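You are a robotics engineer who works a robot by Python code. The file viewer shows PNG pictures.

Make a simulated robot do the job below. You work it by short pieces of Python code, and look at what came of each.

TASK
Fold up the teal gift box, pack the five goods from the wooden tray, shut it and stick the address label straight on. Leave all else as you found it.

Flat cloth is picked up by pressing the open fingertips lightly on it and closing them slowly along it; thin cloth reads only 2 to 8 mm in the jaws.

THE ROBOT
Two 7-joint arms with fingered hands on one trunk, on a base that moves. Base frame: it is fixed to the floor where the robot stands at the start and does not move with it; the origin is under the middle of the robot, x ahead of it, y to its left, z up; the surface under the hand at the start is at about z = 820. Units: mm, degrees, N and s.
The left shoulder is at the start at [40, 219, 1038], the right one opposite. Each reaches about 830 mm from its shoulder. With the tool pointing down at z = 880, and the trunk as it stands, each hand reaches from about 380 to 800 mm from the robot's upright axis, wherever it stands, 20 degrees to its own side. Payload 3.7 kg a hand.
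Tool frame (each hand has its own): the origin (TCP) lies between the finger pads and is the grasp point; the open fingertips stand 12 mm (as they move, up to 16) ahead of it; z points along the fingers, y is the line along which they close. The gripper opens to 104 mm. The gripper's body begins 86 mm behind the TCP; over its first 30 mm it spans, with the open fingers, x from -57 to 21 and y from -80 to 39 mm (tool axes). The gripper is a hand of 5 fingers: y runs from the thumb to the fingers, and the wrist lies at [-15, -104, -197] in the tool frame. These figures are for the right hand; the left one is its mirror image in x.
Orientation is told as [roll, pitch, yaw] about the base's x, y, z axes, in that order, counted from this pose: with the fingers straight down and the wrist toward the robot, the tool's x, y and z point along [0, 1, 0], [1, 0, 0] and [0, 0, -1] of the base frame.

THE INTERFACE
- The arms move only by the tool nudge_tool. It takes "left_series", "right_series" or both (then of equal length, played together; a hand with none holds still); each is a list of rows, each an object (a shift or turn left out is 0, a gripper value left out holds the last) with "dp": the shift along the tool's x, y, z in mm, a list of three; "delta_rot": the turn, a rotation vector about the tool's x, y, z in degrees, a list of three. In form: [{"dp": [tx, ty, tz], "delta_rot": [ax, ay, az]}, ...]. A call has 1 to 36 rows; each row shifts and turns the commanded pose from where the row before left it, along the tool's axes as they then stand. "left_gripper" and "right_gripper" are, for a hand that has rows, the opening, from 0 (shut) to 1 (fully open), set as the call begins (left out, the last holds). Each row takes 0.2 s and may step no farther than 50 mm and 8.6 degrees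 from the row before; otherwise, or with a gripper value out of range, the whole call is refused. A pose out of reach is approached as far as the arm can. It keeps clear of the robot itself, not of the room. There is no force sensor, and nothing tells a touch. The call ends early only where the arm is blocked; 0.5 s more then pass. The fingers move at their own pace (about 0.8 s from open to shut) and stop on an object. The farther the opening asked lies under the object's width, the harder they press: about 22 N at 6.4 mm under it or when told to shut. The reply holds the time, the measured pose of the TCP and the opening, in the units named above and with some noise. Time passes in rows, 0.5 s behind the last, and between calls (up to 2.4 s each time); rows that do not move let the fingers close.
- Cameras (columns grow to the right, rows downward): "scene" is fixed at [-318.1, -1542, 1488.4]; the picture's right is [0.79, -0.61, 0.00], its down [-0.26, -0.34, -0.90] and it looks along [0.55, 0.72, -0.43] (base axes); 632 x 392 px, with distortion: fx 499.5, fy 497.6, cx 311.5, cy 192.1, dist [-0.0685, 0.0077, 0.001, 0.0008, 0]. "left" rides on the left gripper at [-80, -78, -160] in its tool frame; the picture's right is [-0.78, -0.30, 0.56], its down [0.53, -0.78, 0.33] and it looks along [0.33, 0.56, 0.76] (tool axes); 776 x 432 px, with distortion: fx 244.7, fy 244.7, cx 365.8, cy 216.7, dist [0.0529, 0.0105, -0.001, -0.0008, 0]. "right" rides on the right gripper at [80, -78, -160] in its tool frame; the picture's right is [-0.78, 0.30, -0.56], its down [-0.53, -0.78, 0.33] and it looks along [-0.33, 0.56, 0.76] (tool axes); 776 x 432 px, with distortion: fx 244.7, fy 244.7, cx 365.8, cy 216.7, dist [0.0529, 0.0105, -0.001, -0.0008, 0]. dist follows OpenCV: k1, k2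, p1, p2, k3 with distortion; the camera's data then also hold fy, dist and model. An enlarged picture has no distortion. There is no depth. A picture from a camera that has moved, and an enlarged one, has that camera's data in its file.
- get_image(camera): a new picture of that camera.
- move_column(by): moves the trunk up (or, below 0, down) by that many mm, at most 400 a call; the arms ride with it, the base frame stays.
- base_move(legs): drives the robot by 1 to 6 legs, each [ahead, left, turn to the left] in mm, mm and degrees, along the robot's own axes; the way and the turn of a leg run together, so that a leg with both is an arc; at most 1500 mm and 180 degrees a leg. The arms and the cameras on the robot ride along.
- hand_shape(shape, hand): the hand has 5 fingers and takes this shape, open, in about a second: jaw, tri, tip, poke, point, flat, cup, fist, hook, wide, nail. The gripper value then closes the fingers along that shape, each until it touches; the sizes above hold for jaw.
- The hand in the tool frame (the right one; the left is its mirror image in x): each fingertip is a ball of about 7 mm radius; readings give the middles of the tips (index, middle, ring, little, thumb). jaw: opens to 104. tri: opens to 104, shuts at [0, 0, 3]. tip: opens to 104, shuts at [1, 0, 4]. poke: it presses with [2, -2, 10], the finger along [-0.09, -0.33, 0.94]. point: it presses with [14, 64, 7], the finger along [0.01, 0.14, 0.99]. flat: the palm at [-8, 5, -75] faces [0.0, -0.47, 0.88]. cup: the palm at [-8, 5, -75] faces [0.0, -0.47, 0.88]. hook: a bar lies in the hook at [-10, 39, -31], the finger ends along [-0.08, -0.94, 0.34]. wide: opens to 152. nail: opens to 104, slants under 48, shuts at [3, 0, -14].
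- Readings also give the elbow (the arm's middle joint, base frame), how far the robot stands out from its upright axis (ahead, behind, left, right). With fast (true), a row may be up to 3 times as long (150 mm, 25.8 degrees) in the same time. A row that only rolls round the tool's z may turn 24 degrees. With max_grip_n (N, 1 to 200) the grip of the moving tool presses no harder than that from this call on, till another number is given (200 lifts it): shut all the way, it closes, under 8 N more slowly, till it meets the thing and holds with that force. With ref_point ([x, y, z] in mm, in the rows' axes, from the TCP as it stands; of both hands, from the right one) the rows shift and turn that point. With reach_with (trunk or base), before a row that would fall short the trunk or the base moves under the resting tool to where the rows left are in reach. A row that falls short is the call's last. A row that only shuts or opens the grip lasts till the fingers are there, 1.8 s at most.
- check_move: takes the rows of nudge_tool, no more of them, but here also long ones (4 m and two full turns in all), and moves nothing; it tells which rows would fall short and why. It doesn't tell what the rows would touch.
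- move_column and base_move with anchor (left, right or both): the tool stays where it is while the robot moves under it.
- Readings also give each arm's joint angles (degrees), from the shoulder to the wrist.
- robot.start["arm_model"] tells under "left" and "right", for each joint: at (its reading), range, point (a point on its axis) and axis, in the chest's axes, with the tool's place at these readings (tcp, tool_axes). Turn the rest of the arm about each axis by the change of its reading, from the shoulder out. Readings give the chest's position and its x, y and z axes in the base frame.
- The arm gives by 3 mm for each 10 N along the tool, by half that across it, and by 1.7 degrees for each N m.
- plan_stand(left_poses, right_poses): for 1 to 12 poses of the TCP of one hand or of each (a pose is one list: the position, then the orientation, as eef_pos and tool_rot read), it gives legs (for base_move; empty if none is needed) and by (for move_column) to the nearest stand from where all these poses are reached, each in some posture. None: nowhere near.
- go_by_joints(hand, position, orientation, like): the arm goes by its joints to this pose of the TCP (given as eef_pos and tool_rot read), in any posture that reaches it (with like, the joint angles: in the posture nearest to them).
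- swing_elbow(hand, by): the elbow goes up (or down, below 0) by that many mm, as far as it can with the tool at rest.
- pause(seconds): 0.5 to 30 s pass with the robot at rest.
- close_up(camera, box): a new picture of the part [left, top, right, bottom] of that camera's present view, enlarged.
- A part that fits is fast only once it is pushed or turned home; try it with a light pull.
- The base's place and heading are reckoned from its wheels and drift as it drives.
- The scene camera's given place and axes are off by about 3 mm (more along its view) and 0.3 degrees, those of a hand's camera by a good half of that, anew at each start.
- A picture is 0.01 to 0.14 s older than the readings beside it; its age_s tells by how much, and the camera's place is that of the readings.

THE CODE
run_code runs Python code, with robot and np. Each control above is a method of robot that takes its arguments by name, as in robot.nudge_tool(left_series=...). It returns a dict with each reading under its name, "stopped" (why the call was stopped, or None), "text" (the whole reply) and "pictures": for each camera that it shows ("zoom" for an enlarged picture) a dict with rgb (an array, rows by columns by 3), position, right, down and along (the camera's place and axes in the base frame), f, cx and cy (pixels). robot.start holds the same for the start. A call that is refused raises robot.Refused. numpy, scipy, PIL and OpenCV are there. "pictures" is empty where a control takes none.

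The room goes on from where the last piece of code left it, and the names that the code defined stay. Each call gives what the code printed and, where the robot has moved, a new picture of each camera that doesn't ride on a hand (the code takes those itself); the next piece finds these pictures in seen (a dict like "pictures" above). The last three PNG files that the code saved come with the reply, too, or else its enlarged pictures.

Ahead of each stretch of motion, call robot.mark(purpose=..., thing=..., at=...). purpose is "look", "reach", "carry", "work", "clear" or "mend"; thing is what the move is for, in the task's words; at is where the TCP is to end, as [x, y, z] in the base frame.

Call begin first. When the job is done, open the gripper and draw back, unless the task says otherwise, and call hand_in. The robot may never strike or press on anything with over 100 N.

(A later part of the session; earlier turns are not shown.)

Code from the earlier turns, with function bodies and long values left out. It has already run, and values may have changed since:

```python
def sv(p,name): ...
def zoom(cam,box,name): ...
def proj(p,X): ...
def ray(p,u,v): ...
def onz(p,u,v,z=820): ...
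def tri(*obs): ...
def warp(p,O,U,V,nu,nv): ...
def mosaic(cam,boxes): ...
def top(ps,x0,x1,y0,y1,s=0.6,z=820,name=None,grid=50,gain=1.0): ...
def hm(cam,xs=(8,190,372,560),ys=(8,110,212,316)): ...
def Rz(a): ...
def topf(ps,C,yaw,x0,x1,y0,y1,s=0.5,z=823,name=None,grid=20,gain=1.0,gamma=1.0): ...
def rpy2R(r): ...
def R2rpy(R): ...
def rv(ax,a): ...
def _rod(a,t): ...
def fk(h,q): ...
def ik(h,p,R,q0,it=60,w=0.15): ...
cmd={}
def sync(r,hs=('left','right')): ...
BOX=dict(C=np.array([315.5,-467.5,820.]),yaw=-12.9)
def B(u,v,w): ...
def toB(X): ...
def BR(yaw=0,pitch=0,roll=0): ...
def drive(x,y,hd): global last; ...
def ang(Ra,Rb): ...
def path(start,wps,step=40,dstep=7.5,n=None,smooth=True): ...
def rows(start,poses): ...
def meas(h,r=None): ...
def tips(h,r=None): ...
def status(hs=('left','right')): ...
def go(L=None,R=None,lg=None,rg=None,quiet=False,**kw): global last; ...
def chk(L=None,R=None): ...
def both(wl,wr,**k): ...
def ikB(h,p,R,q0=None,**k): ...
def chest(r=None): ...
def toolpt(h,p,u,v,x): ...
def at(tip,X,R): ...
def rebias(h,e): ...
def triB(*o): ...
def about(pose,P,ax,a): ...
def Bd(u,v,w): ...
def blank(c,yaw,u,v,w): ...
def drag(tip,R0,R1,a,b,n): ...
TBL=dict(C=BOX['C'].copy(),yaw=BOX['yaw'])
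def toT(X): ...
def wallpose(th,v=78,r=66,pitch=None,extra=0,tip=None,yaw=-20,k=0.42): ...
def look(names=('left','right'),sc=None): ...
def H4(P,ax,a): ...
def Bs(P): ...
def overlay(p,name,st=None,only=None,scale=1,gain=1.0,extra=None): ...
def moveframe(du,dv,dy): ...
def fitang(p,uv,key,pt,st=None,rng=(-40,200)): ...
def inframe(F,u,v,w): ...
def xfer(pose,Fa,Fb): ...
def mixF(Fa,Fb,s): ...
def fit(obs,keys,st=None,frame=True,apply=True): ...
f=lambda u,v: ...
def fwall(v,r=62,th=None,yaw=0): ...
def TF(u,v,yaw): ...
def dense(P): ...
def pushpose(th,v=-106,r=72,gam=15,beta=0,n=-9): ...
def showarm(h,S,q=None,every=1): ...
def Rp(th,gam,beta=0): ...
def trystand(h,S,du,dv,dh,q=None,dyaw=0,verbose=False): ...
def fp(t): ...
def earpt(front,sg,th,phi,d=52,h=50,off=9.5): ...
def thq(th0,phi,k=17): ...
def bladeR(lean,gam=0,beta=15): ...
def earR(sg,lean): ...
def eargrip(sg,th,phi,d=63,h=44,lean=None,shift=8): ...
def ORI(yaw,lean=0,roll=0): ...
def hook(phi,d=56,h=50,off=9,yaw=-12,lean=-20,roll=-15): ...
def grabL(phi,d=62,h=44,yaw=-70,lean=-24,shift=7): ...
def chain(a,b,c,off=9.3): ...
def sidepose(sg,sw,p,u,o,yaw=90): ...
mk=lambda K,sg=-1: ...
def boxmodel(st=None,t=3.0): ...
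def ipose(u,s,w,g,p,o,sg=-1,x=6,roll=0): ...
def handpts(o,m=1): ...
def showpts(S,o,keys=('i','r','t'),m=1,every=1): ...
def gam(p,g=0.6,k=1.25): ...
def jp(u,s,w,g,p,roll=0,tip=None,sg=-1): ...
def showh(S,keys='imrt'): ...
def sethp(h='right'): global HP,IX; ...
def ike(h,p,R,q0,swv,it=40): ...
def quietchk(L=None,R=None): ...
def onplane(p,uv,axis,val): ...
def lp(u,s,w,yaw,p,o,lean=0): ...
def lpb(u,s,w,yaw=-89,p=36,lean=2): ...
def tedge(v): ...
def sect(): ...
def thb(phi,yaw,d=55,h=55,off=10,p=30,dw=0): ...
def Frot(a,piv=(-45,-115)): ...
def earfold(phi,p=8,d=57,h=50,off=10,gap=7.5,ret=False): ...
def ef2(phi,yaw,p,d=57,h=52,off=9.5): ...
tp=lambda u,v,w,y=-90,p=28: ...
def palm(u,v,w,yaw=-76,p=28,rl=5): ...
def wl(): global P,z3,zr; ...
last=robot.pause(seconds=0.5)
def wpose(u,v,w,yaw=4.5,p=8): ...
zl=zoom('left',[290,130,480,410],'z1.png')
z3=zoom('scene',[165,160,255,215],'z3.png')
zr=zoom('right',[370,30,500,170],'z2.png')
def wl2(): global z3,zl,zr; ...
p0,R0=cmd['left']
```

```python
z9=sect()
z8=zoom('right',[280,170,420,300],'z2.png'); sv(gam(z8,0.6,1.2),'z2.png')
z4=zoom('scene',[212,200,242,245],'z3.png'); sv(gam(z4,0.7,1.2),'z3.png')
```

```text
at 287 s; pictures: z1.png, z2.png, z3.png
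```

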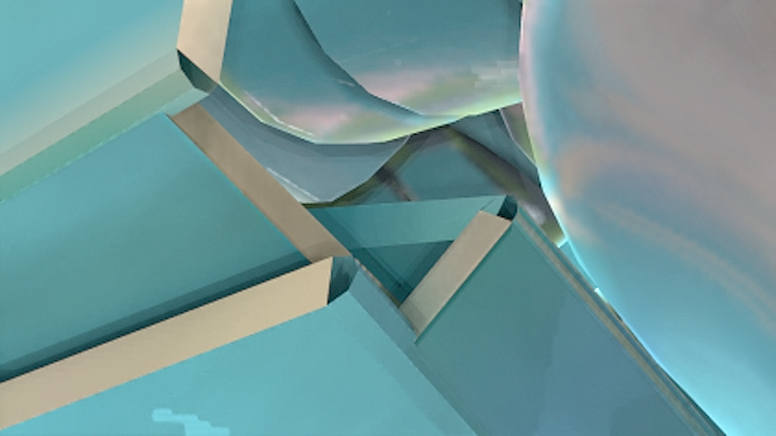

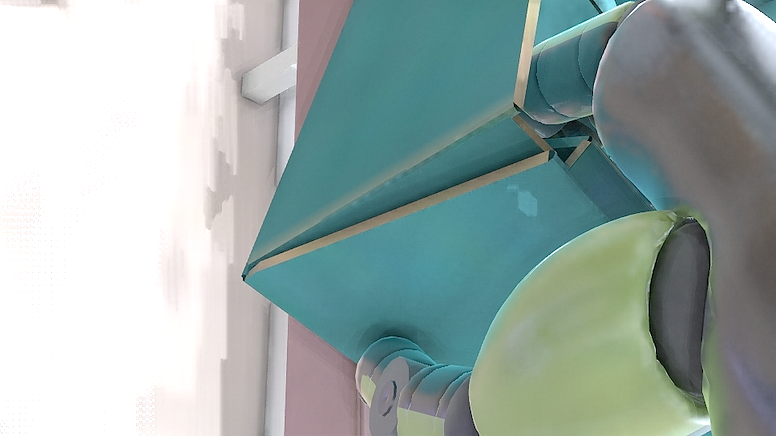

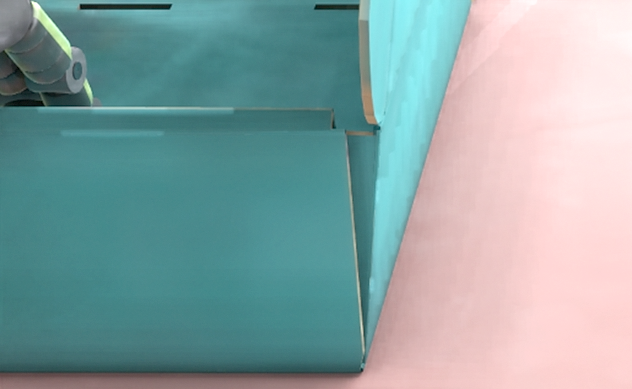

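```python
last=robot.pause(seconds=0.5); status(); print(np.array(last['left_fingertips']))
wl2()
```

```text
left B [-37.8 114.9  55.1] err [-0.4 -2.6  0.4] rpy [-0.2 -8.   5. ] aerr 0.5 w 114.8 q [ 35.  48. -50. 113.  27. -62.  44.]
   index [ 25.7 114.5  64.2] mid [ 25.5 131.3  62.7] thumb [-103.1  109.    47. ] | tool [-6.0, 63.9, -0.2] [-0.2, -66.1, -1.1]
right B [ -46.  -121.2   23.6] err [ 2.4  0.8 -0.2] rpy [-14.1 -10.1  88.6] aerr 0.2 w 37.3 q [ 101.   24. -146.  113.  156.   25.  -73.]
   index [-49.7 -91.   23.2] mid [-33.8 -92.3  28.4] thumb [ -45.9 -138.3   18.4] | tool [5.7, 29.6, 4.4] [0.0, -17.7, 2.2]
[[ -6.   63.9  -0.2]
 [ 10.8  64.9   1.4]
 [ 28.1  66.2  -2.6]
 [ 43.3  62.2 -23. ]
 [ -0.2 -66.1  -1.1]]
at 287 s; pictures: scene, z1.png, z3.png, z2.png
```

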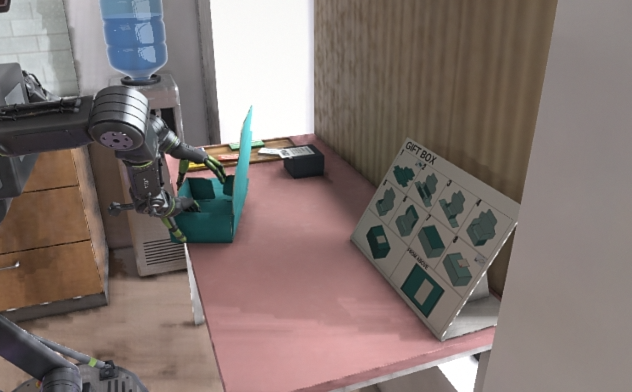

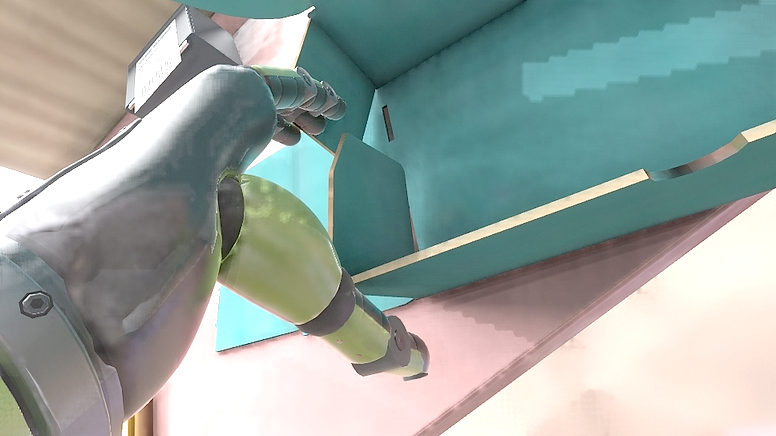

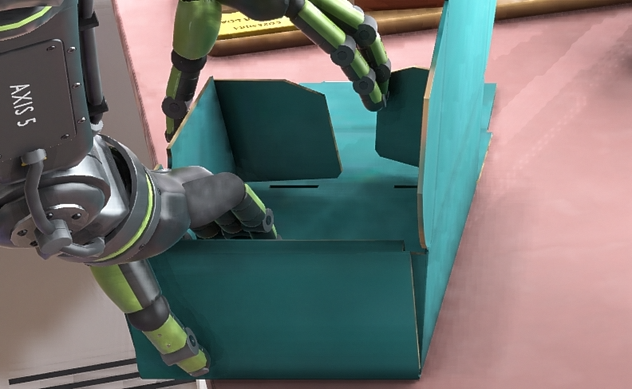

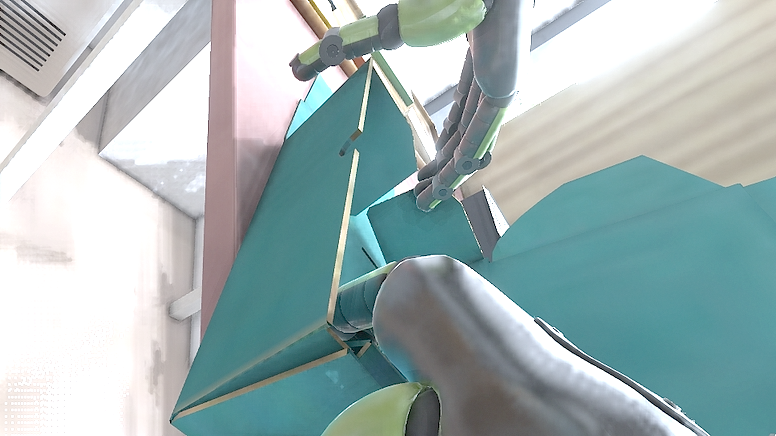

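```python
p0,R0=cmd['left']; pr,Rr=cmd['right']
robot.mark(purpose='mend',thing='front and back walls of the gift box',at=(p0+Bd(6,0,30)).round().tolist())
Ls=[(p0+Bd(0,0,10),R0),(p0+Bd(1,0,20),R0),(p0+Bd(3,0,28),R0)]
Rs=[(pr+Bd(0,4.5*i,2.3*i),Rr) for i in (1,2,3)]
print(quietchk(L=Ls,R=Rs))
go(L=Ls,R=Rs,lg=0.93,rg=0.44,max_grip_n=200); print(np.array(last['left_fingertips']),np.array(last['right_fingertips']))
zl=zoom('left',[300,130,520,410],'z1.png'); sv(gam(zl,0.6,1.2),'z1.png')
z8=zoom('right',[280,150,440,300],'z2.png'); sv(gam(z8,0.6,1.2),'z2.png')
z3=zoom('scene',[160,160,260,245],'z3.png')
```

```text
every row is in reach
left B [-34.5 115.1  81.9] err [-0.1 -2.4 -0.8] rpy [-0.2 -8.1  5. ] aerr 0.5 w 141.1 q [ 38.  48. -49. 115.  30. -66.  44.]
   index [ 41.  115.2 102.4] mid [ 40.4 133.1 101.6] thumb [-113.4  108.8   79.7] | tool [-6.6, 77.4, -9.7] [0.6, -78.6, -9.0]
right B [ -46.4 -108.4   30.9] err [2.  0.2 0.2] rpy [-14.1 -10.1  88.6] aerr 0.2 w 41.1 q [ 103.   21. -146.  113.  159.   25.  -73.]
   index [-50.4 -77.   30.8] mid [-35.  -80.4  35.8] thumb [ -47.  -130.6   24.6] | tool [6.0, 30.8, 4.3] [0.6, -23.0, 2.2]
[[ -6.6  77.4  -9.7]
 [ 11.3  78.2  -8.8]
 [ 28.   78.  -12.1]
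 [ 44.2  73.1 -32.8]
 [  0.6 -78.6  -9. ]] [[  6.   30.8   4.3]
 [-10.4  28.7   2.7]
 [-27.8  30.7   0.3]
 [-43.4  31.7 -12.5]
 [  0.6 -23.    2.2]]
at 289 s; pictures: scene, z1.png, z2.png, z3.png
```

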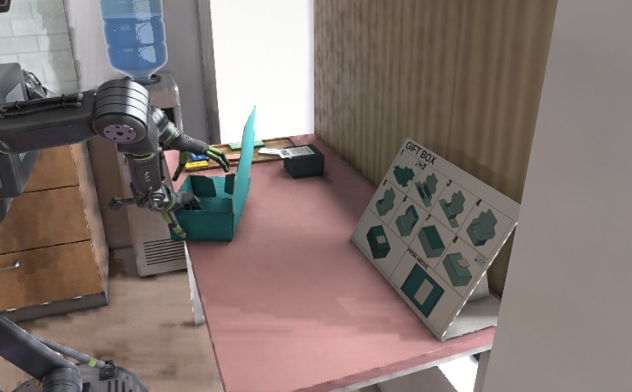

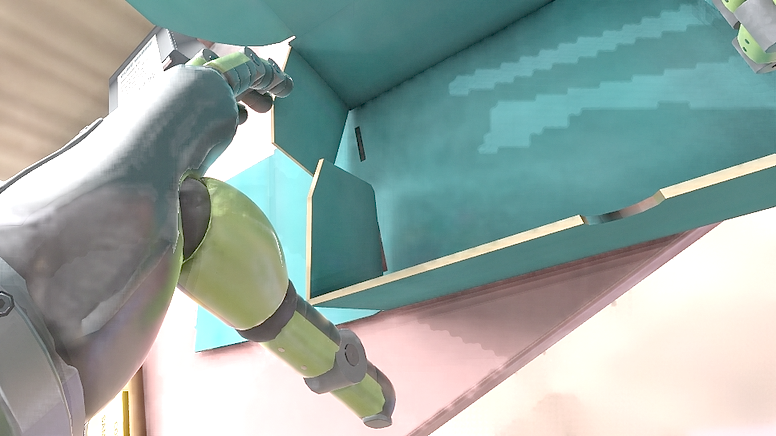

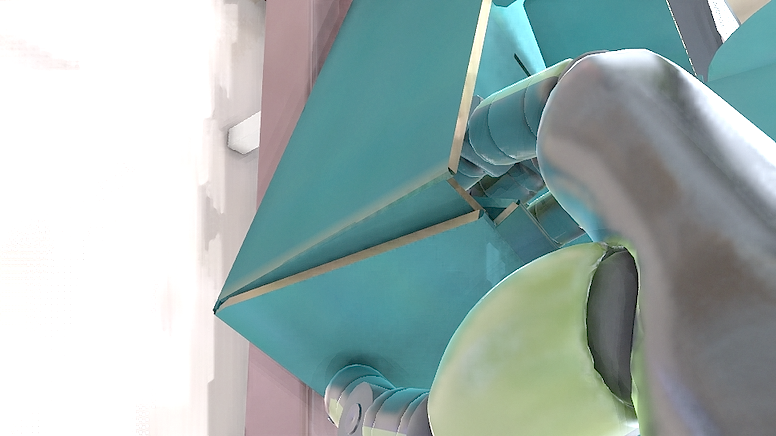

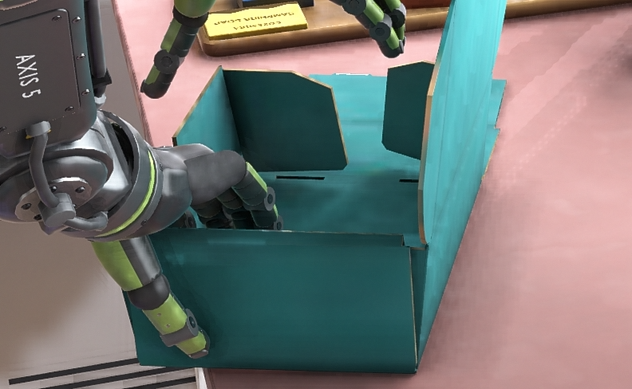

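```python
last=robot.pause(seconds=0.5); status(); print(np.array(last['right_fingertips']))
zl=zoom('left',[300,130,520,410],'z1.png'); sv(gam(zl,0.6,1.2),'z1.png')
z8=zoom('right',[280,150,440,300],'z2.png'); sv(gam(z8,0.6,1.2),'z2.png')
```

```text
left B [-34.5 115.1  81.9] err [-0.1 -2.4 -0.8] rpy [-0.2 -8.1  5. ] aerr 0.5 w 141.1 q [ 38.  48. -49. 115.  30. -66.  44.]
   index [ 41.  115.2 102.4] mid [ 40.4 133.1 101.6] thumb [-113.4  108.8   79.7] | tool [-6.6, 77.4, -9.7] [0.6, -78.6, -9.0]
right B [ -46.4 -108.7   31.2] err [ 2.  -0.1  0.5] rpy [-14.1 -10.1  88.6] aerr 0.2 w 40.3 q [ 103.   21. -146.  113.  159.   25.  -73.]
   index [-50.3 -77.6  30.6] mid [-34.1 -81.5  35.8] thumb [ -47.  -130.9   24.9] | tool [6.0, 30.4, 4.7] [0.6, -23.0, 2.2]
[[  6.   30.4   4.7]
 [-11.2  27.9   3.1]
 [-27.8  30.7   0.3]
 [-43.4  31.7 -12.5]
 [  0.6 -23.    2.2]]
at 290 s; pictures: scene, z1.png, z2.png
```

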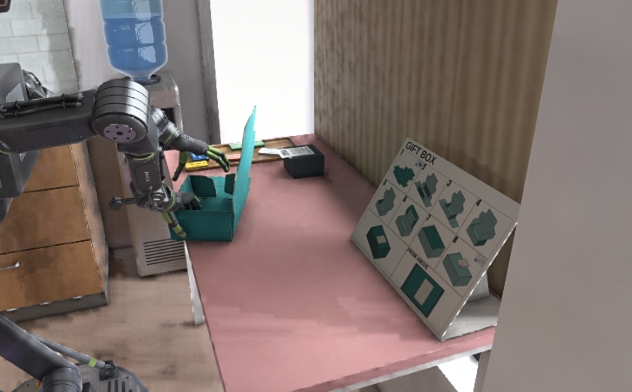

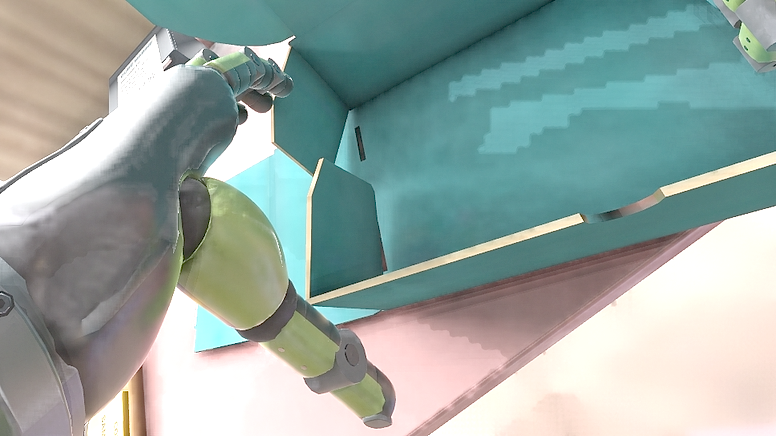

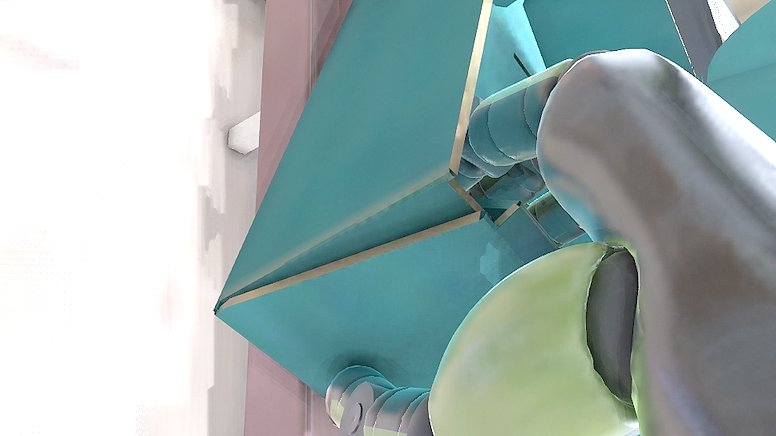

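```python
obs=[(zl,(361,143),'slotL1',None),(zl,(275,147),'BL',3),(zl,(310,299),'F',5),(zl,(580,213),'F',4),(zl,(660,188),'F',2),(zl,(312,198),'FL',4),(zl,(324,159),'FL',3),(zl,(293,45),'BL',5),(z8,(219,307),'SR',0),(z8,(480,211),'SR',1),(z8,(455,171),'F',1)]
fit(obs,['F','Bk','BL','FL'])
overlay(gam(zl,0.6,1.2),'z1.png',only=['F','FL','BL','Bk','slotL1','slotL-1'])
M=boxmodel(); print(M['BL'].round(1)); status(); print('table',toT(B(0,0,0)),BOX['yaw']-TBL['yaw'])
```

```text
frame [ 7.2  5.1 -3.3] {'F': np.float64(82.4), 'Bk': np.float64(83.3), 'BL': np.float64(69.7), 'FL': np.float64(97.6)} res mm [-1.1 -0.9 -0.1 -0.6 -0.2  0.5 -0.8  1.  -1.4  1.1  0.7 -1.3 -0.6  0.3 -0.5  1.2 -1.4  1.  -2.3  0.9 -1.9  2.7]
[[ 78.9 121.1   5.5]
 [ 12.3 145.9  13.3]
 [  9.1 147.3  17.8]
 [ 15.5 147.3  72.4]
 [ 39.2 139.   81.7]
 [ 87.6 121.1  79.5]]
left B [-48.1 107.4  81.9] err [ 0.  -2.4 -0.8] rpy [-0.2 -8.1  8.4] aerr 0.5 w 141.1 q [ 38.  48. -49. 115.  30. -66.  44.]
   index [ 27.3 111.8 102.4] mid [ 25.6 129.7 101.6] thumb [-126.4   96.5   79.7] | tool [-6.6, 77.4, -9.7] [0.6, -78.6, -9.0]
right B [ -46.9 -116.7   31.2] err [2.  0.  0.5] rpy [-14.1 -10.1  92. ] aerr 0.2 w 40.3 q [ 103.   21. -146.  113.  159.   25.  -73.]
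   index [-52.7 -85.9  30.6] mid [-36.3 -88.8  35.8] thumb [ -46.2 -139.    24.9] | tool [6.0, 30.4, 4.7] [0.6, -23.0, 2.2]
table [33.9 58.3  0. ] -21.460205991945458
at 290 s; pictures: z1.png
```

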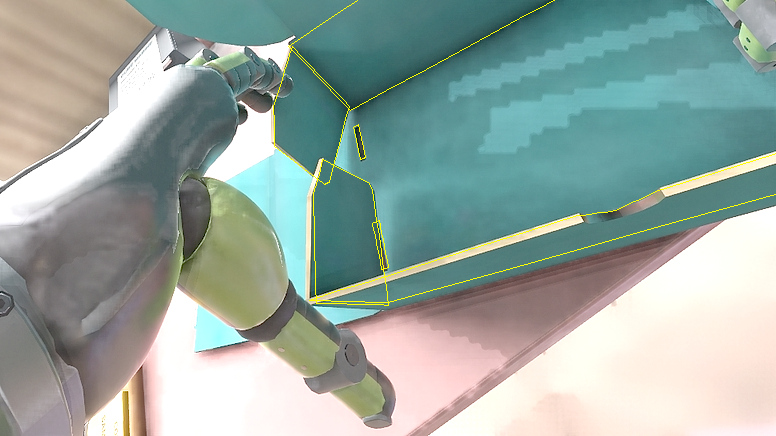

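```python
pr,Rr=cmd['right']
Rs=[(pr+Bd(0,3.7*i,3.3*i),Rr) for i in (1,2,3)]
bL=np.array([-0.5,-2.5,0.5])
Ls=path(cmd['left'],[wpose(53,135.5,97,yaw=4,p=4.5)],n=3)
print(quietchk(L=Ls,R=Rs))
robot.mark(purpose='reach',thing='front wall and left back ear of the gift box',at=Ls[-1][0].round().tolist())
go(L=Ls+Ls[-1:],R=Rs,lg=1.0,rg=0.54); print(np.array(last['left_fingertips']),np.array(last['right_fingertips']))
zl=zoom('left',[300,130,520,410],'z1.png'); overlay(gam(zl,0.6,1.2),'z1.png',only=['F','FL','BL','Bk','slotL1','slotL-1'])
z8=zoom('right',[280,150,440,300],'z2.png'); sv(gam(z8,0.6,1.2),'z2.png')
z3=zoom('scene',[160,160,260,245],'z3.png')
```

```text
every row is in reach
left B [-27.2 118.3  76.8] err [ 0.5 -3.3 -1.2] rpy [-0.5 -4.7  4.2] aerr 0.6 w 151.9 q [ 43.  46. -50. 107.  39. -64.  34.]
   index [ 54.1 118.4  97.6] mid [ 53.7 136.1  96. ] thumb [-111.4  112.1   84.8] | tool [-6.0, 82.5, -14.0] [-0.3, -83.5, -14.9]
right B [ -47.2 -105.2   40.6] err [1.7 0.5 0. ] rpy [-14.1 -10.1  92. ] aerr 0.2 w 58.7 q [ 104.   19. -146.  113.  161.   25.  -72.]
   index [-52.7 -69.2  40.8] mid [-36.6 -70.7  45.9] thumb [ -43.5 -141.1   31.4] | tool [5.6, 35.6, 4.9] [-1.7, -37.1, 3.3]
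[[ -6.   82.5 -14. ]
 [ 11.7  83.2 -12.5]
 [ 29.1  82.8 -16.9]
 [ 45.3  77.4 -36.2]
 [ -0.3 -83.5 -14.9]] [[  5.6  35.6   4.9]
 [-11.2  34.5   3.6]
 [-27.5  36.2   0.1]
 [-43.   37.2 -11.6]
 [ -1.7 -37.1   3.3]]
at 291 s; pictures: scene, z1.png, z2.png, z3.png
```

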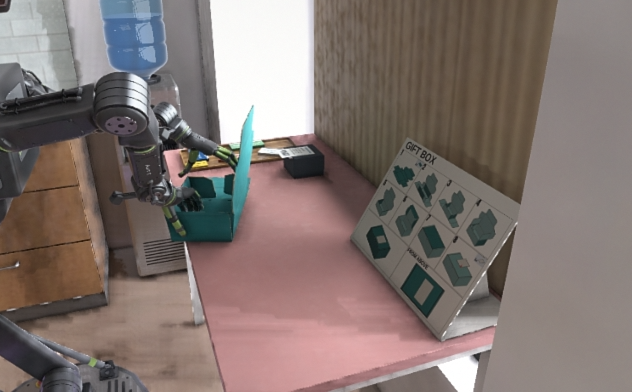

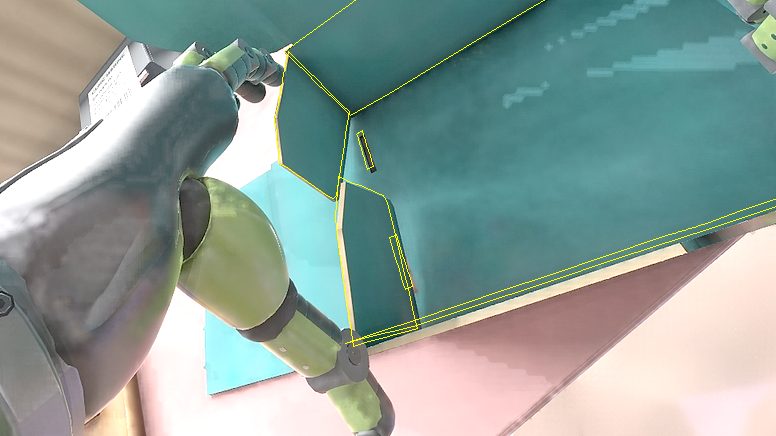

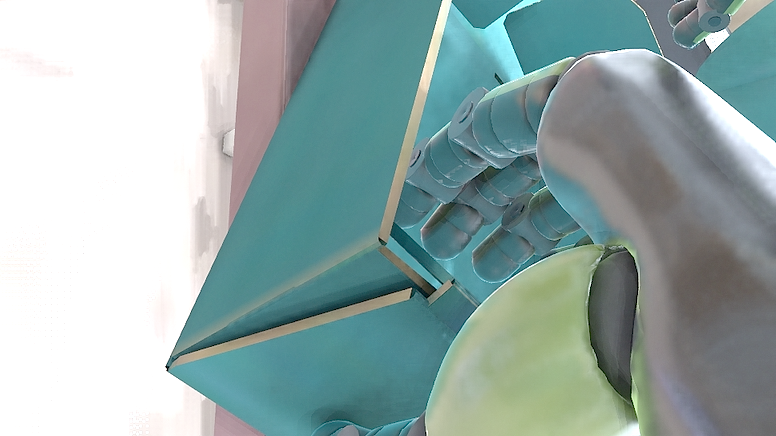

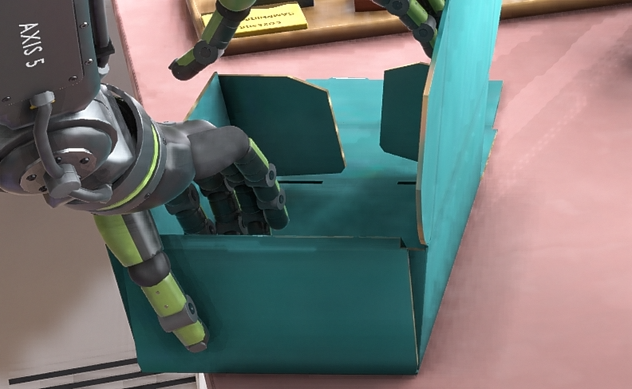

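```python
MW=np.array([11.7,83.2,-12.5]); bL=np.array([0.3,-3.0,-0.5])
robot.mark(purpose='work',thing='back wall of the gift box',at=wpose(49,132.8,72,4,1)[0].round().tolist())
Ls=[wpose(60,132.8,93,4,0),wpose(60,132.8,86,4,-1),wpose(59.5,132.8,80,4,-2),wpose(58,132.8,76,4,-2.5),wpose(54.5,132.8,74,4,-1.5),wpose(51,132.8,73,4,0),wpose(47.5,132.8,72,4,1.5)]
go(L=Ls); print(np.array(last['left_fingertips'])); status(('right',))
wl2()
```

```text
left B [-32.  116.7  65.6] err [ 2.7 -1.7  7.8] rpy [-0.3 -3.7  4.5] aerr 2.3 w 151.8 q [ 42.  45. -51. 106.  38. -64.  34.]
   index [ 49.7 117.1  84.9] mid [ 49.2 133.5  84.9] thumb [-116.   109.9   75.1] | tool [-6.0, 82.5, -14.0] [-0.3, -83.5, -14.9]
[[ -6.   82.5 -14. ]
 [ 10.4  83.3 -14. ]
 [ 29.1  82.8 -16.9]
 [ 45.3  77.4 -36.2]
 [ -0.3 -83.5 -14.9]]
right B [ -47.6 -105.1   40.7] err [1.3 0.5 0.1] rpy [-14.1 -10.1  92. ] aerr 0.2 w 48.4 q [ 104.   19. -146.  112.  161.   25.  -72.]
   index [-53.6 -70.9  41.3] mid [-37.7 -74.4  45.8] thumb [ -45.8 -136.2   31.9] | tool [6.0, 34.0, 4.1] [0.1, -32.2, 3.3]
at 293 s; pictures: scene, z1.png, z3.png, z2.png
```

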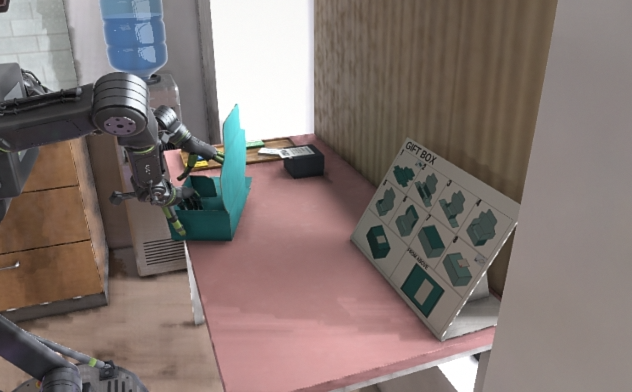

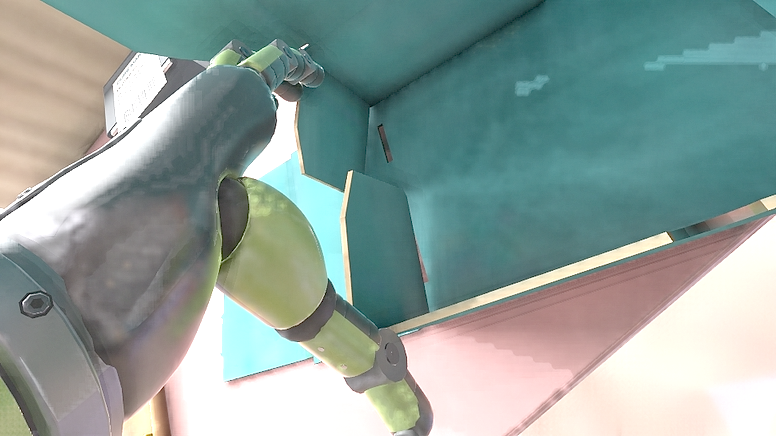

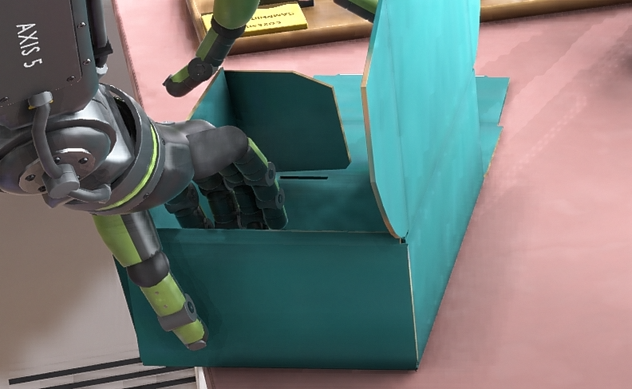

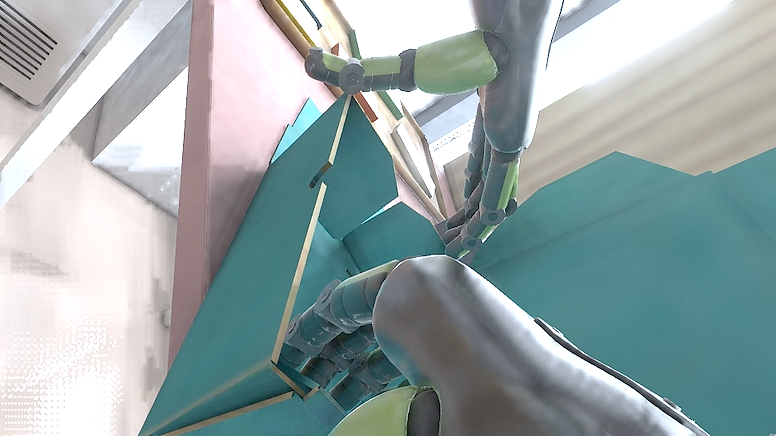

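```python
Ls=[wpose(47.5,132.8,72,4,3.5)]+[wpose(47.5,132.8,72,y,3.8) for y in (8,11.5,14.5,17,19,21)]
print(quietchk(L=Ls))
robot.mark(purpose='work',thing='front wall of the gift box',at=Ls[-1][0].round().tolist())
go(L=Ls); print(np.array(last['left_fingertips'])); status(('right',))
wl2()
```

```text
every row is in reach
left B [-23.3  93.6  63.1] err [ 2.  -1.8  8.6] rpy [-0.2 -5.9 21.2] aerr 2.1 w 151.8 q [ 39.  37. -51. 108.  20. -77.  54.]
   index [ 54.  117.2  85.5] mid [ 48.8 132.8  85.6] thumb [-103.2   65.    71. ] | tool [-6.0, 82.5, -14.0] [2.1, -83.6, -16.6]
[[ -6.   82.5 -14. ]
 [ 10.4  83.3 -14. ]
 [ 29.1  82.8 -16.9]
 [ 45.3  77.4 -36.2]
 [  2.1 -83.6 -16.6]]
right B [ -46.9 -105.6   40.8] err [2.  0.1 0.2] rpy [-14.1 -10.   91.9] aerr 0.3 w 55.9 q [ 104.   19. -146.  112.  161.   25.  -72.]
   index [-52.5 -71.   40.3] mid [-36.7 -70.7  46.2] thumb [ -45.6 -140.9   31.5] | tool [5.9, 34.1, 5.2] [0.6, -36.4, 3.0]
at 295 s; pictures: scene, z1.png, z3.png, z2.png
```

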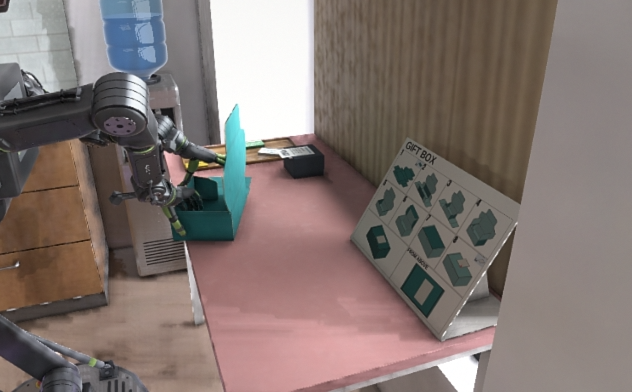

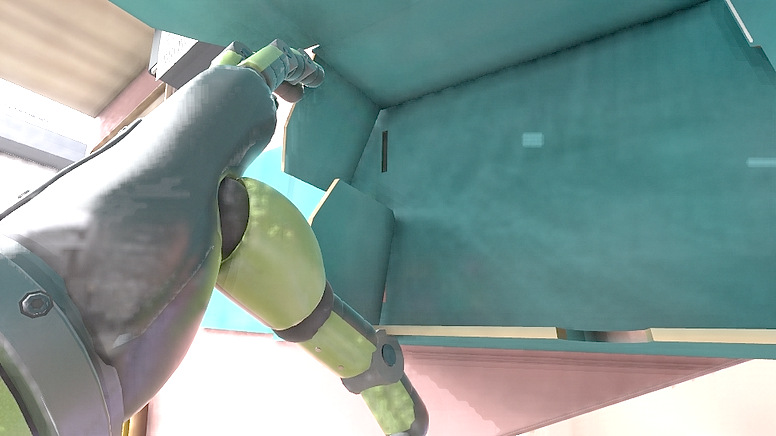

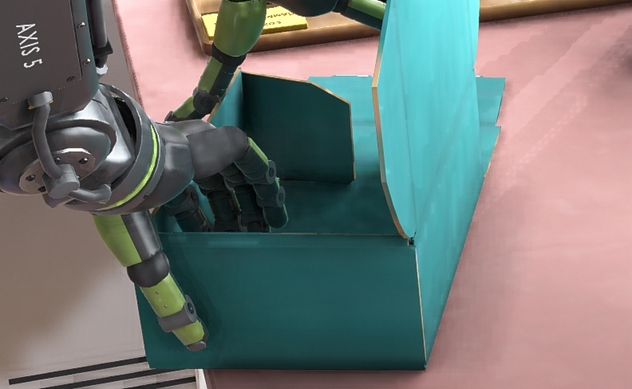

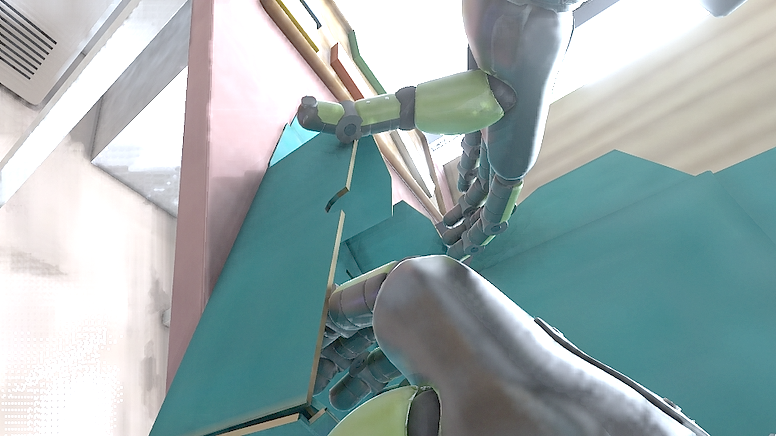

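```python
pr,Rr=cmd['right']
Rs=[(pr+Bd(2*i/7,-17*i/7,-12*i/7),Rr) for i in range(1,8)]; Rs+=Rs[-1:]*3
print(quietchk(R=Rs))
robot.mark(purpose='work',thing='right inner wall of the gift box',at=Rs[-1][0].round().tolist())
go(R=Rs,rg=0.0,max_grip_n=200); print(np.array(last['right_fingertips'])); status(('left',))
z9=sect()
zl=zoom('left',[500,20,776,260],'z2.png'); sv(gam(zl,0.6,1.2),'z2.png')
z3=zoom('scene',[160,160,260,245],'z3.png')
```

```text
every row is in reach
right B [ -45.9 -126.8   26.9] err [ 1.  -4.2 -1.7] rpy [-13.7  -9.6  91.7] aerr 0.6 w 25.4 q [ 102.   23. -147.  113.  157.   24.  -72.]
   index [ -52.5 -106.9   26. ] mid [ -35.3 -106.1   29.5] thumb [ -46.7 -132.    26.2] | tool [6.8, 19.7, 2.7] [0.8, -5.2, -0.4]
[[  6.8  19.7   2.7]
 [-10.7  20.5   3.5]
 [-26.7  21.9   0.1]
 [-41.9  27.2 -12.4]
 [  0.8  -5.2  -0.4]]
left B [-23.5  93.7  62.1] err [ 1.9 -1.8  7.6] rpy [-0.1 -5.8 20.8] aerr 2.0 w 151.8 q [ 39.  37. -51. 108.  20. -77.  54.]
   index [ 54.1 116.7  84.4] mid [ 49.  132.3  84.4] thumb [-103.2   64.2   69.5] | tool [-6.0, 82.5, -14.0] [0.7, -83.8, -16.0]
at 298 s; pictures: scene, z1.png, z2.png, z3.png
```

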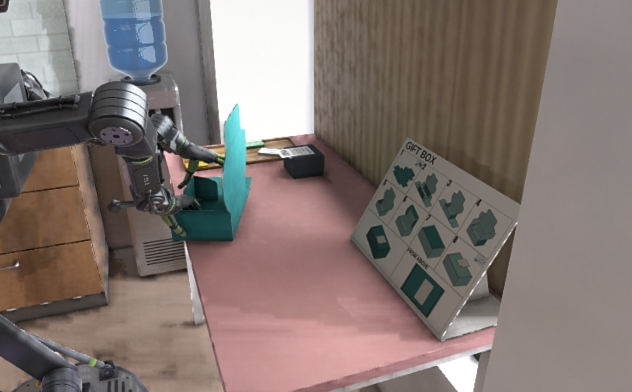

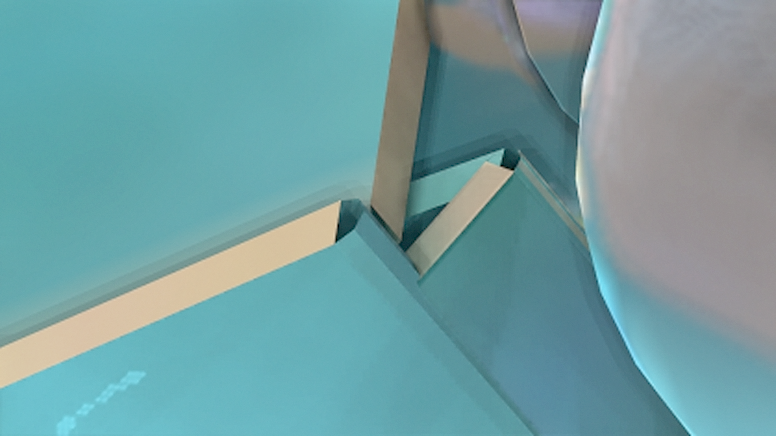

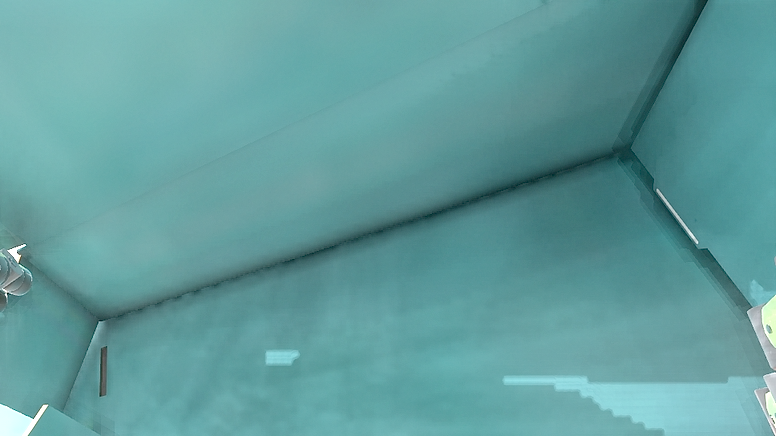

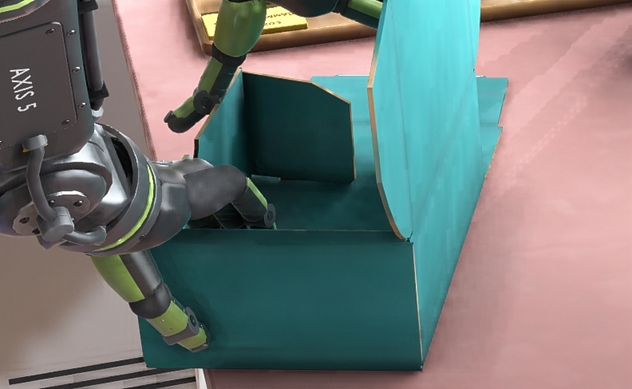

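```python
pr,Rr=cmd['right']
Rs=[(pr+Bd(0,-2*i,-0.5*i),Rr) for i in (1,2,3)]; Rs+=Rs[-1:]*4
go(R=Rs,rg=0.02); print(np.array(last['right_fingertips'])); status(('left',))
z9=sect()
zl=zoom('left',[690,60,776,190],'z2.png'); sv(gam(zl,0.6,1.2),'z2.png')
z3=zoom('scene',[160,160,260,245],'z3.png')
```

```text
right B [ -45.  -128.1   26.6] err [ 1.9  0.5 -0.5] rpy [-13.8  -9.6  91.9] aerr 0.5 w 21.9 q [ 102.   23. -147.  113.  157.   24.  -72.]
   index [ -51.6 -108.2   25.7] mid [ -34.6 -108.    30.1] thumb [ -45.7 -133.3   25.9] | tool [6.8, 19.7, 2.7] [0.8, -5.2, -0.4]
[[  6.8  19.7   2.7]
 [-10.8  20.1   2.5]
 [-28.   20.    0. ]
 [-42.   20.9 -12.1]
 [  0.8  -5.2  -0.4]]
left B [-23.5  93.7  62.2] err [ 1.9 -1.8  7.7] rpy [-0.3 -5.9 20.7] aerr 2.2 w 151.7 q [ 39.  37. -51. 108.  20. -77.  54.]
   index [ 54.1 116.6  84.6] mid [ 49.1 132.5  83.5] thumb [-102.4   64.3   69.7] | tool [-6.0, 82.5, -14.0] [0.3, -83.0, -16.1]
at 300 s; pictures: scene, z1.png, z2.png, z3.png
```

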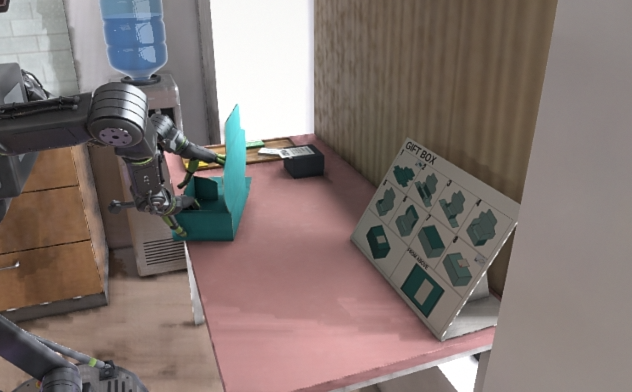

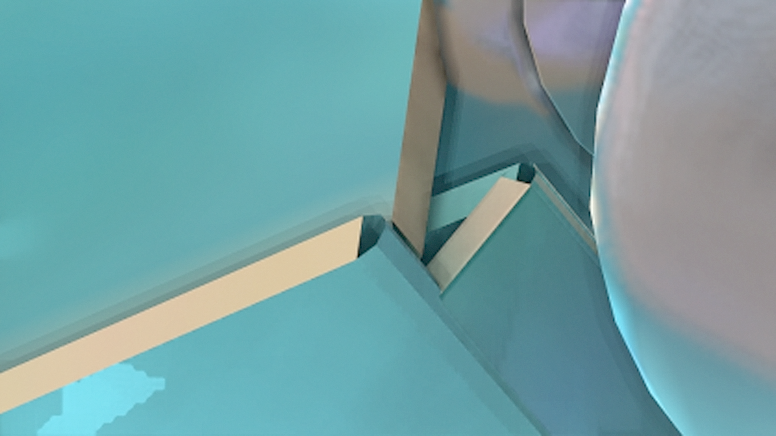

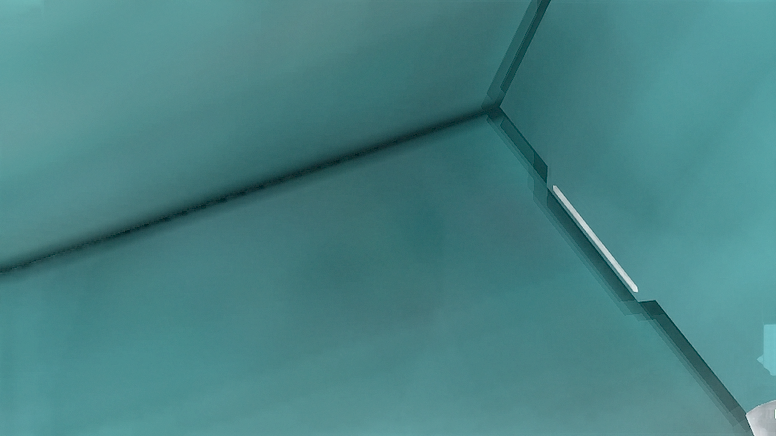

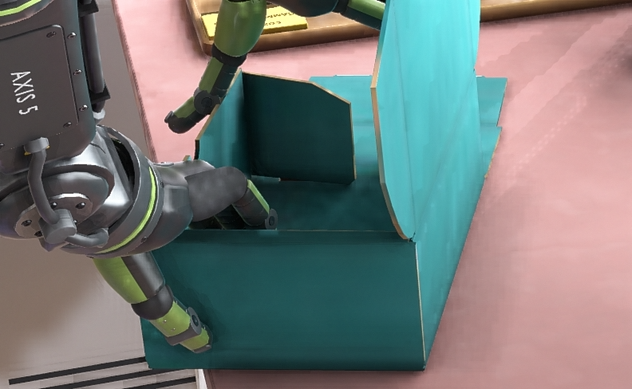

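```python
pr,Rr=cmd['right']
Rs=[(pr+Bd(0,0,-3.3*i),Rr) for i in (1,2,3)]; Rs+=Rs[-1:]*2
robot.mark(purpose='work',thing='right inner wall of the gift box',at=Rs[-1][0].round().tolist())
go(R=Rs); print(np.array(last['right_fingertips'])); status(('left',))
def rl():
    global z9,zl,z3
    z9=sect()
    zl=zoom('left',[690,60,776,190],'z2.png'); sv(gam(zl,0.6,1.2),'z2.png')
    z3=zoom('scene',[170,190,240,245],'z3.png')
rl()
```

```text
right B [ -43.9 -130.2   24.5] err [ 3.  -1.5  7.3] rpy [-13.8 -10.2  91.7] aerr 0.5 w 18.4 q [ 101.   24. -146.  112.  157.   24.  -74.]
   index [ -49.3 -112.7   23.3] mid [ -33.6 -112.9   27.1] thumb [ -45.4 -133.2   24.1] | tool [5.8, 17.1, 3.0] [1.5, -3.0, -0.5]
[[  5.8  17.1   3. ]
 [-10.4  17.2   3. ]
 [-27.3  19.   -0.6]
 [-41.8  19.6 -11.9]
 [  1.5  -3.   -0.5]]
left B [-24.6  92.4  63.4] err [ 0.7 -3.1  8.9] rpy [-0.1 -6.1 21. ] aerr 2.3 w 151.3 q [ 40.  37. -52. 108.  20. -77.  54.]
   index [ 52.7 115.6  86.1] mid [ 47.7 131.6  85.1] thumb [-103.4   62.5   70.6] | tool [-6.0, 82.5, -14.0] [0.3, -83.0, -16.1]
at 301 s; pictures: scene, z1.png, z2.png, z3.png
```

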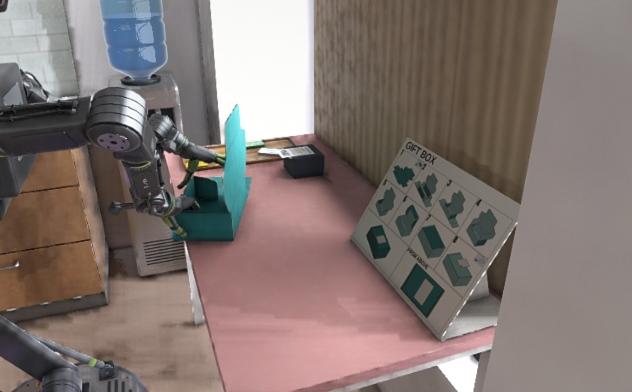

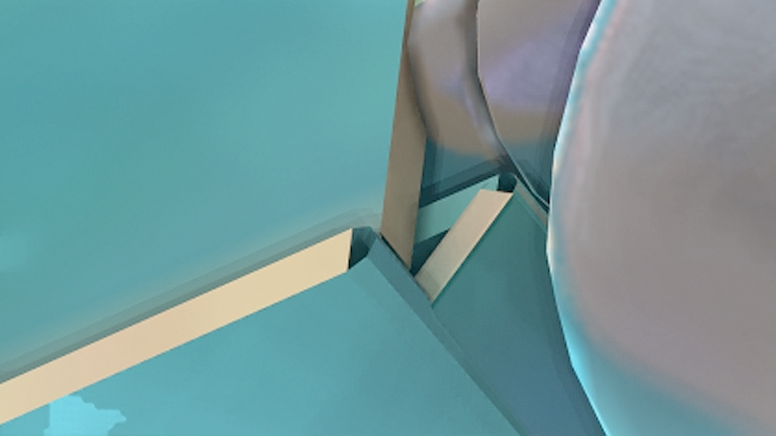

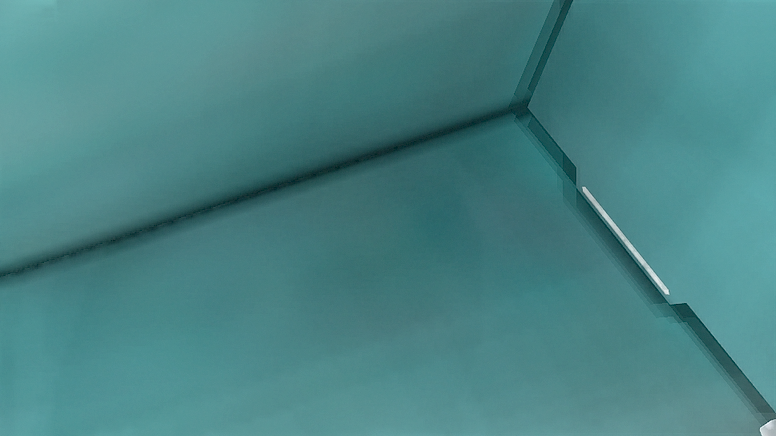

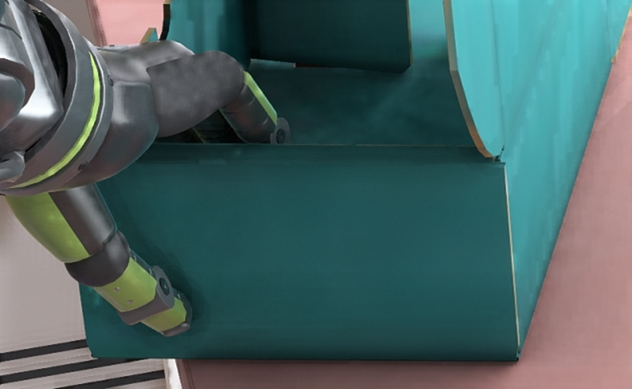

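```python
pr,Rr=cmd['right']
Rs=[(pr+Bd(0,-0.8*i,-3.5*i),Rr) for i in (1,2)]; Rs+=Rs[-1:]*3
go(R=Rs); print(np.array(last['right_fingertips'])); status(('left',))
rl()
```

```text
right B [ -45.3 -131.7   23.2] err [ 1.6 -1.5 13. ] rpy [-13.8 -10.5  91.8] aerr 0.6 w 18.8 q [ 100.   25. -145.  112.  156.   24.  -74.]
   index [ -50.6 -114.6   21.2] mid [ -34.3 -114.2   25.8] thumb [ -46.8 -134.1   23.6] | tool [5.8, 16.6, 3.8] [1.3, -2.2, -1.2]
[[  5.8  16.6   3.8]
 [-11.1  17.4   3.3]
 [-26.7  18.1  -1. ]
 [-41.8  19.6 -11.9]
 [  1.3  -2.2  -1.2]]
left B [-24.7  92.6  62.9] err [ 0.7 -2.8  8.4] rpy [-0.2 -5.9 21. ] aerr 2.1 w 152.0 q [ 40.  37. -52. 108.  20. -77.  54.]
   index [ 52.8 115.9  85.3] mid [ 47.7 131.8  84.3] thumb [-104.2   63.8   69.9] | tool [-6.0, 82.5, -14.0] [1.5, -83.4, -15.7]
at 303 s; pictures: scene, z1.png, z2.png, z3.png
```

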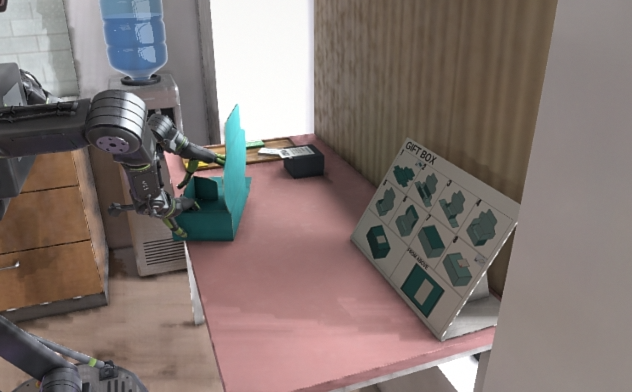

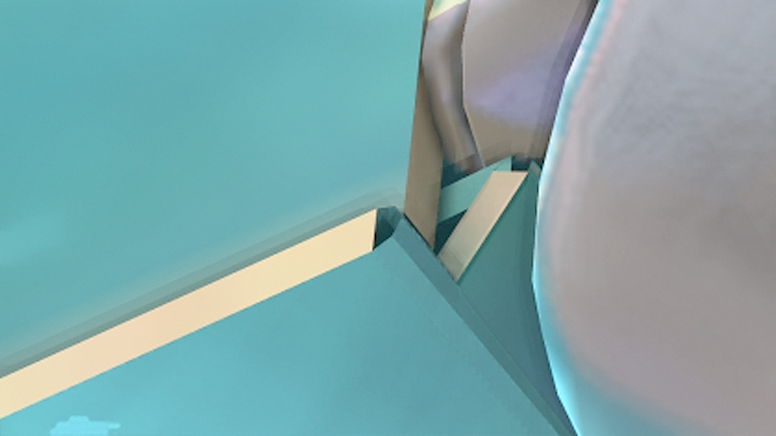

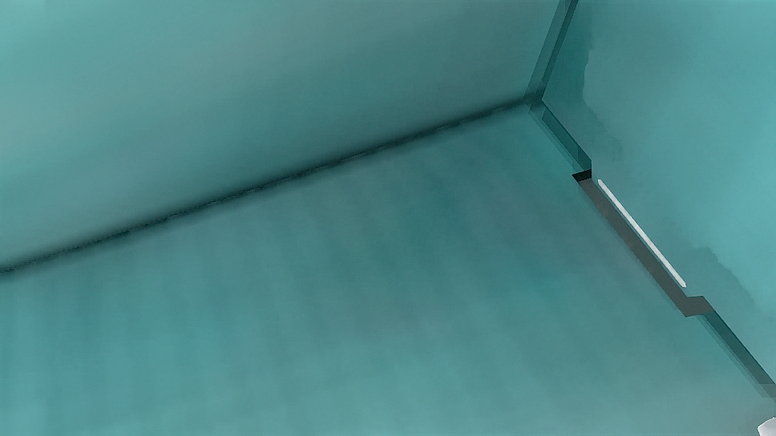

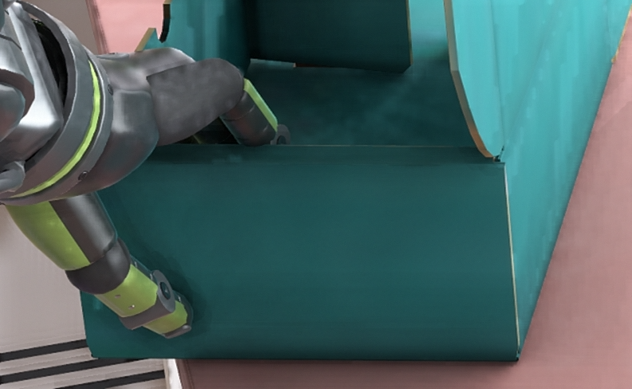

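```python
pr,Rr=cmd['right']
Rs=[(pr+Bd(0,0,-3*i),Rr) for i in (1,2)]; Rs+=Rs[-1:]*3
go(R=Rs); print(np.array(last['right_fingertips'])); status(('left',)); print(last['text'][-400:])
rl()
```

```text
right B [ -45.2 -130.3   22.2] err [ 1.7 -0.1 18. ] rpy [-14.  -10.7  91.6] aerr 0.9 w 18.8 q [ 100.   25. -145.  112.  156.   24.  -74.]
   index [ -50.4 -113.2   20.3] mid [ -34.1 -112.8   24.9] thumb [ -46.7 -132.7   22.6] | tool [5.8, 16.6, 3.8] [1.3, -2.2, -1.2]
[[  5.8  16.6   3.8]
 [-11.1  17.4   3.3]
 [-26.7  18.1  -1. ]
 [-41.8  19.6 -11.9]
 [  1.3  -2.2  -1.2]]
left B [-24.8  92.2  62.8] err [ 0.6 -3.2  8.3] rpy [-0.2 -5.8 21. ] aerr 2.0 w 151.6 q [ 40.  37. -52. 108.  20. -77.  54.]
   index [ 52.7 115.5  85.1] mid [ 48.3 133.   84.7] thumb [-103.6   62.4   71.1] | tool [-6.0, 82.5, -14.0] [0.3, -83.0, -16.8]
, -145.1, 111.7, 155.7, 23.8, -73.7]
right_elbow: [-95.5, -702.2, 1242.5]
right joints allow a turn about the tool's z of: [20.0, -230.0]
trunk travel left (down, up): [-445.0, 26.0]
robot x, y, heading: [-307.2, -272.0, -18.0]
stands out: [619.0, 313.0, 473.0, 418.0]
chest position: [-306.1, -275.3, 1208.0]
chest axes: [[0.9496, -0.3135, 0.0023], [0.3135, 0.9496, 0.0012], [-0.0025, -0.0005, 1.0]]
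at 304 s; pictures: scene, z1.png, z2.png, z3.png
```

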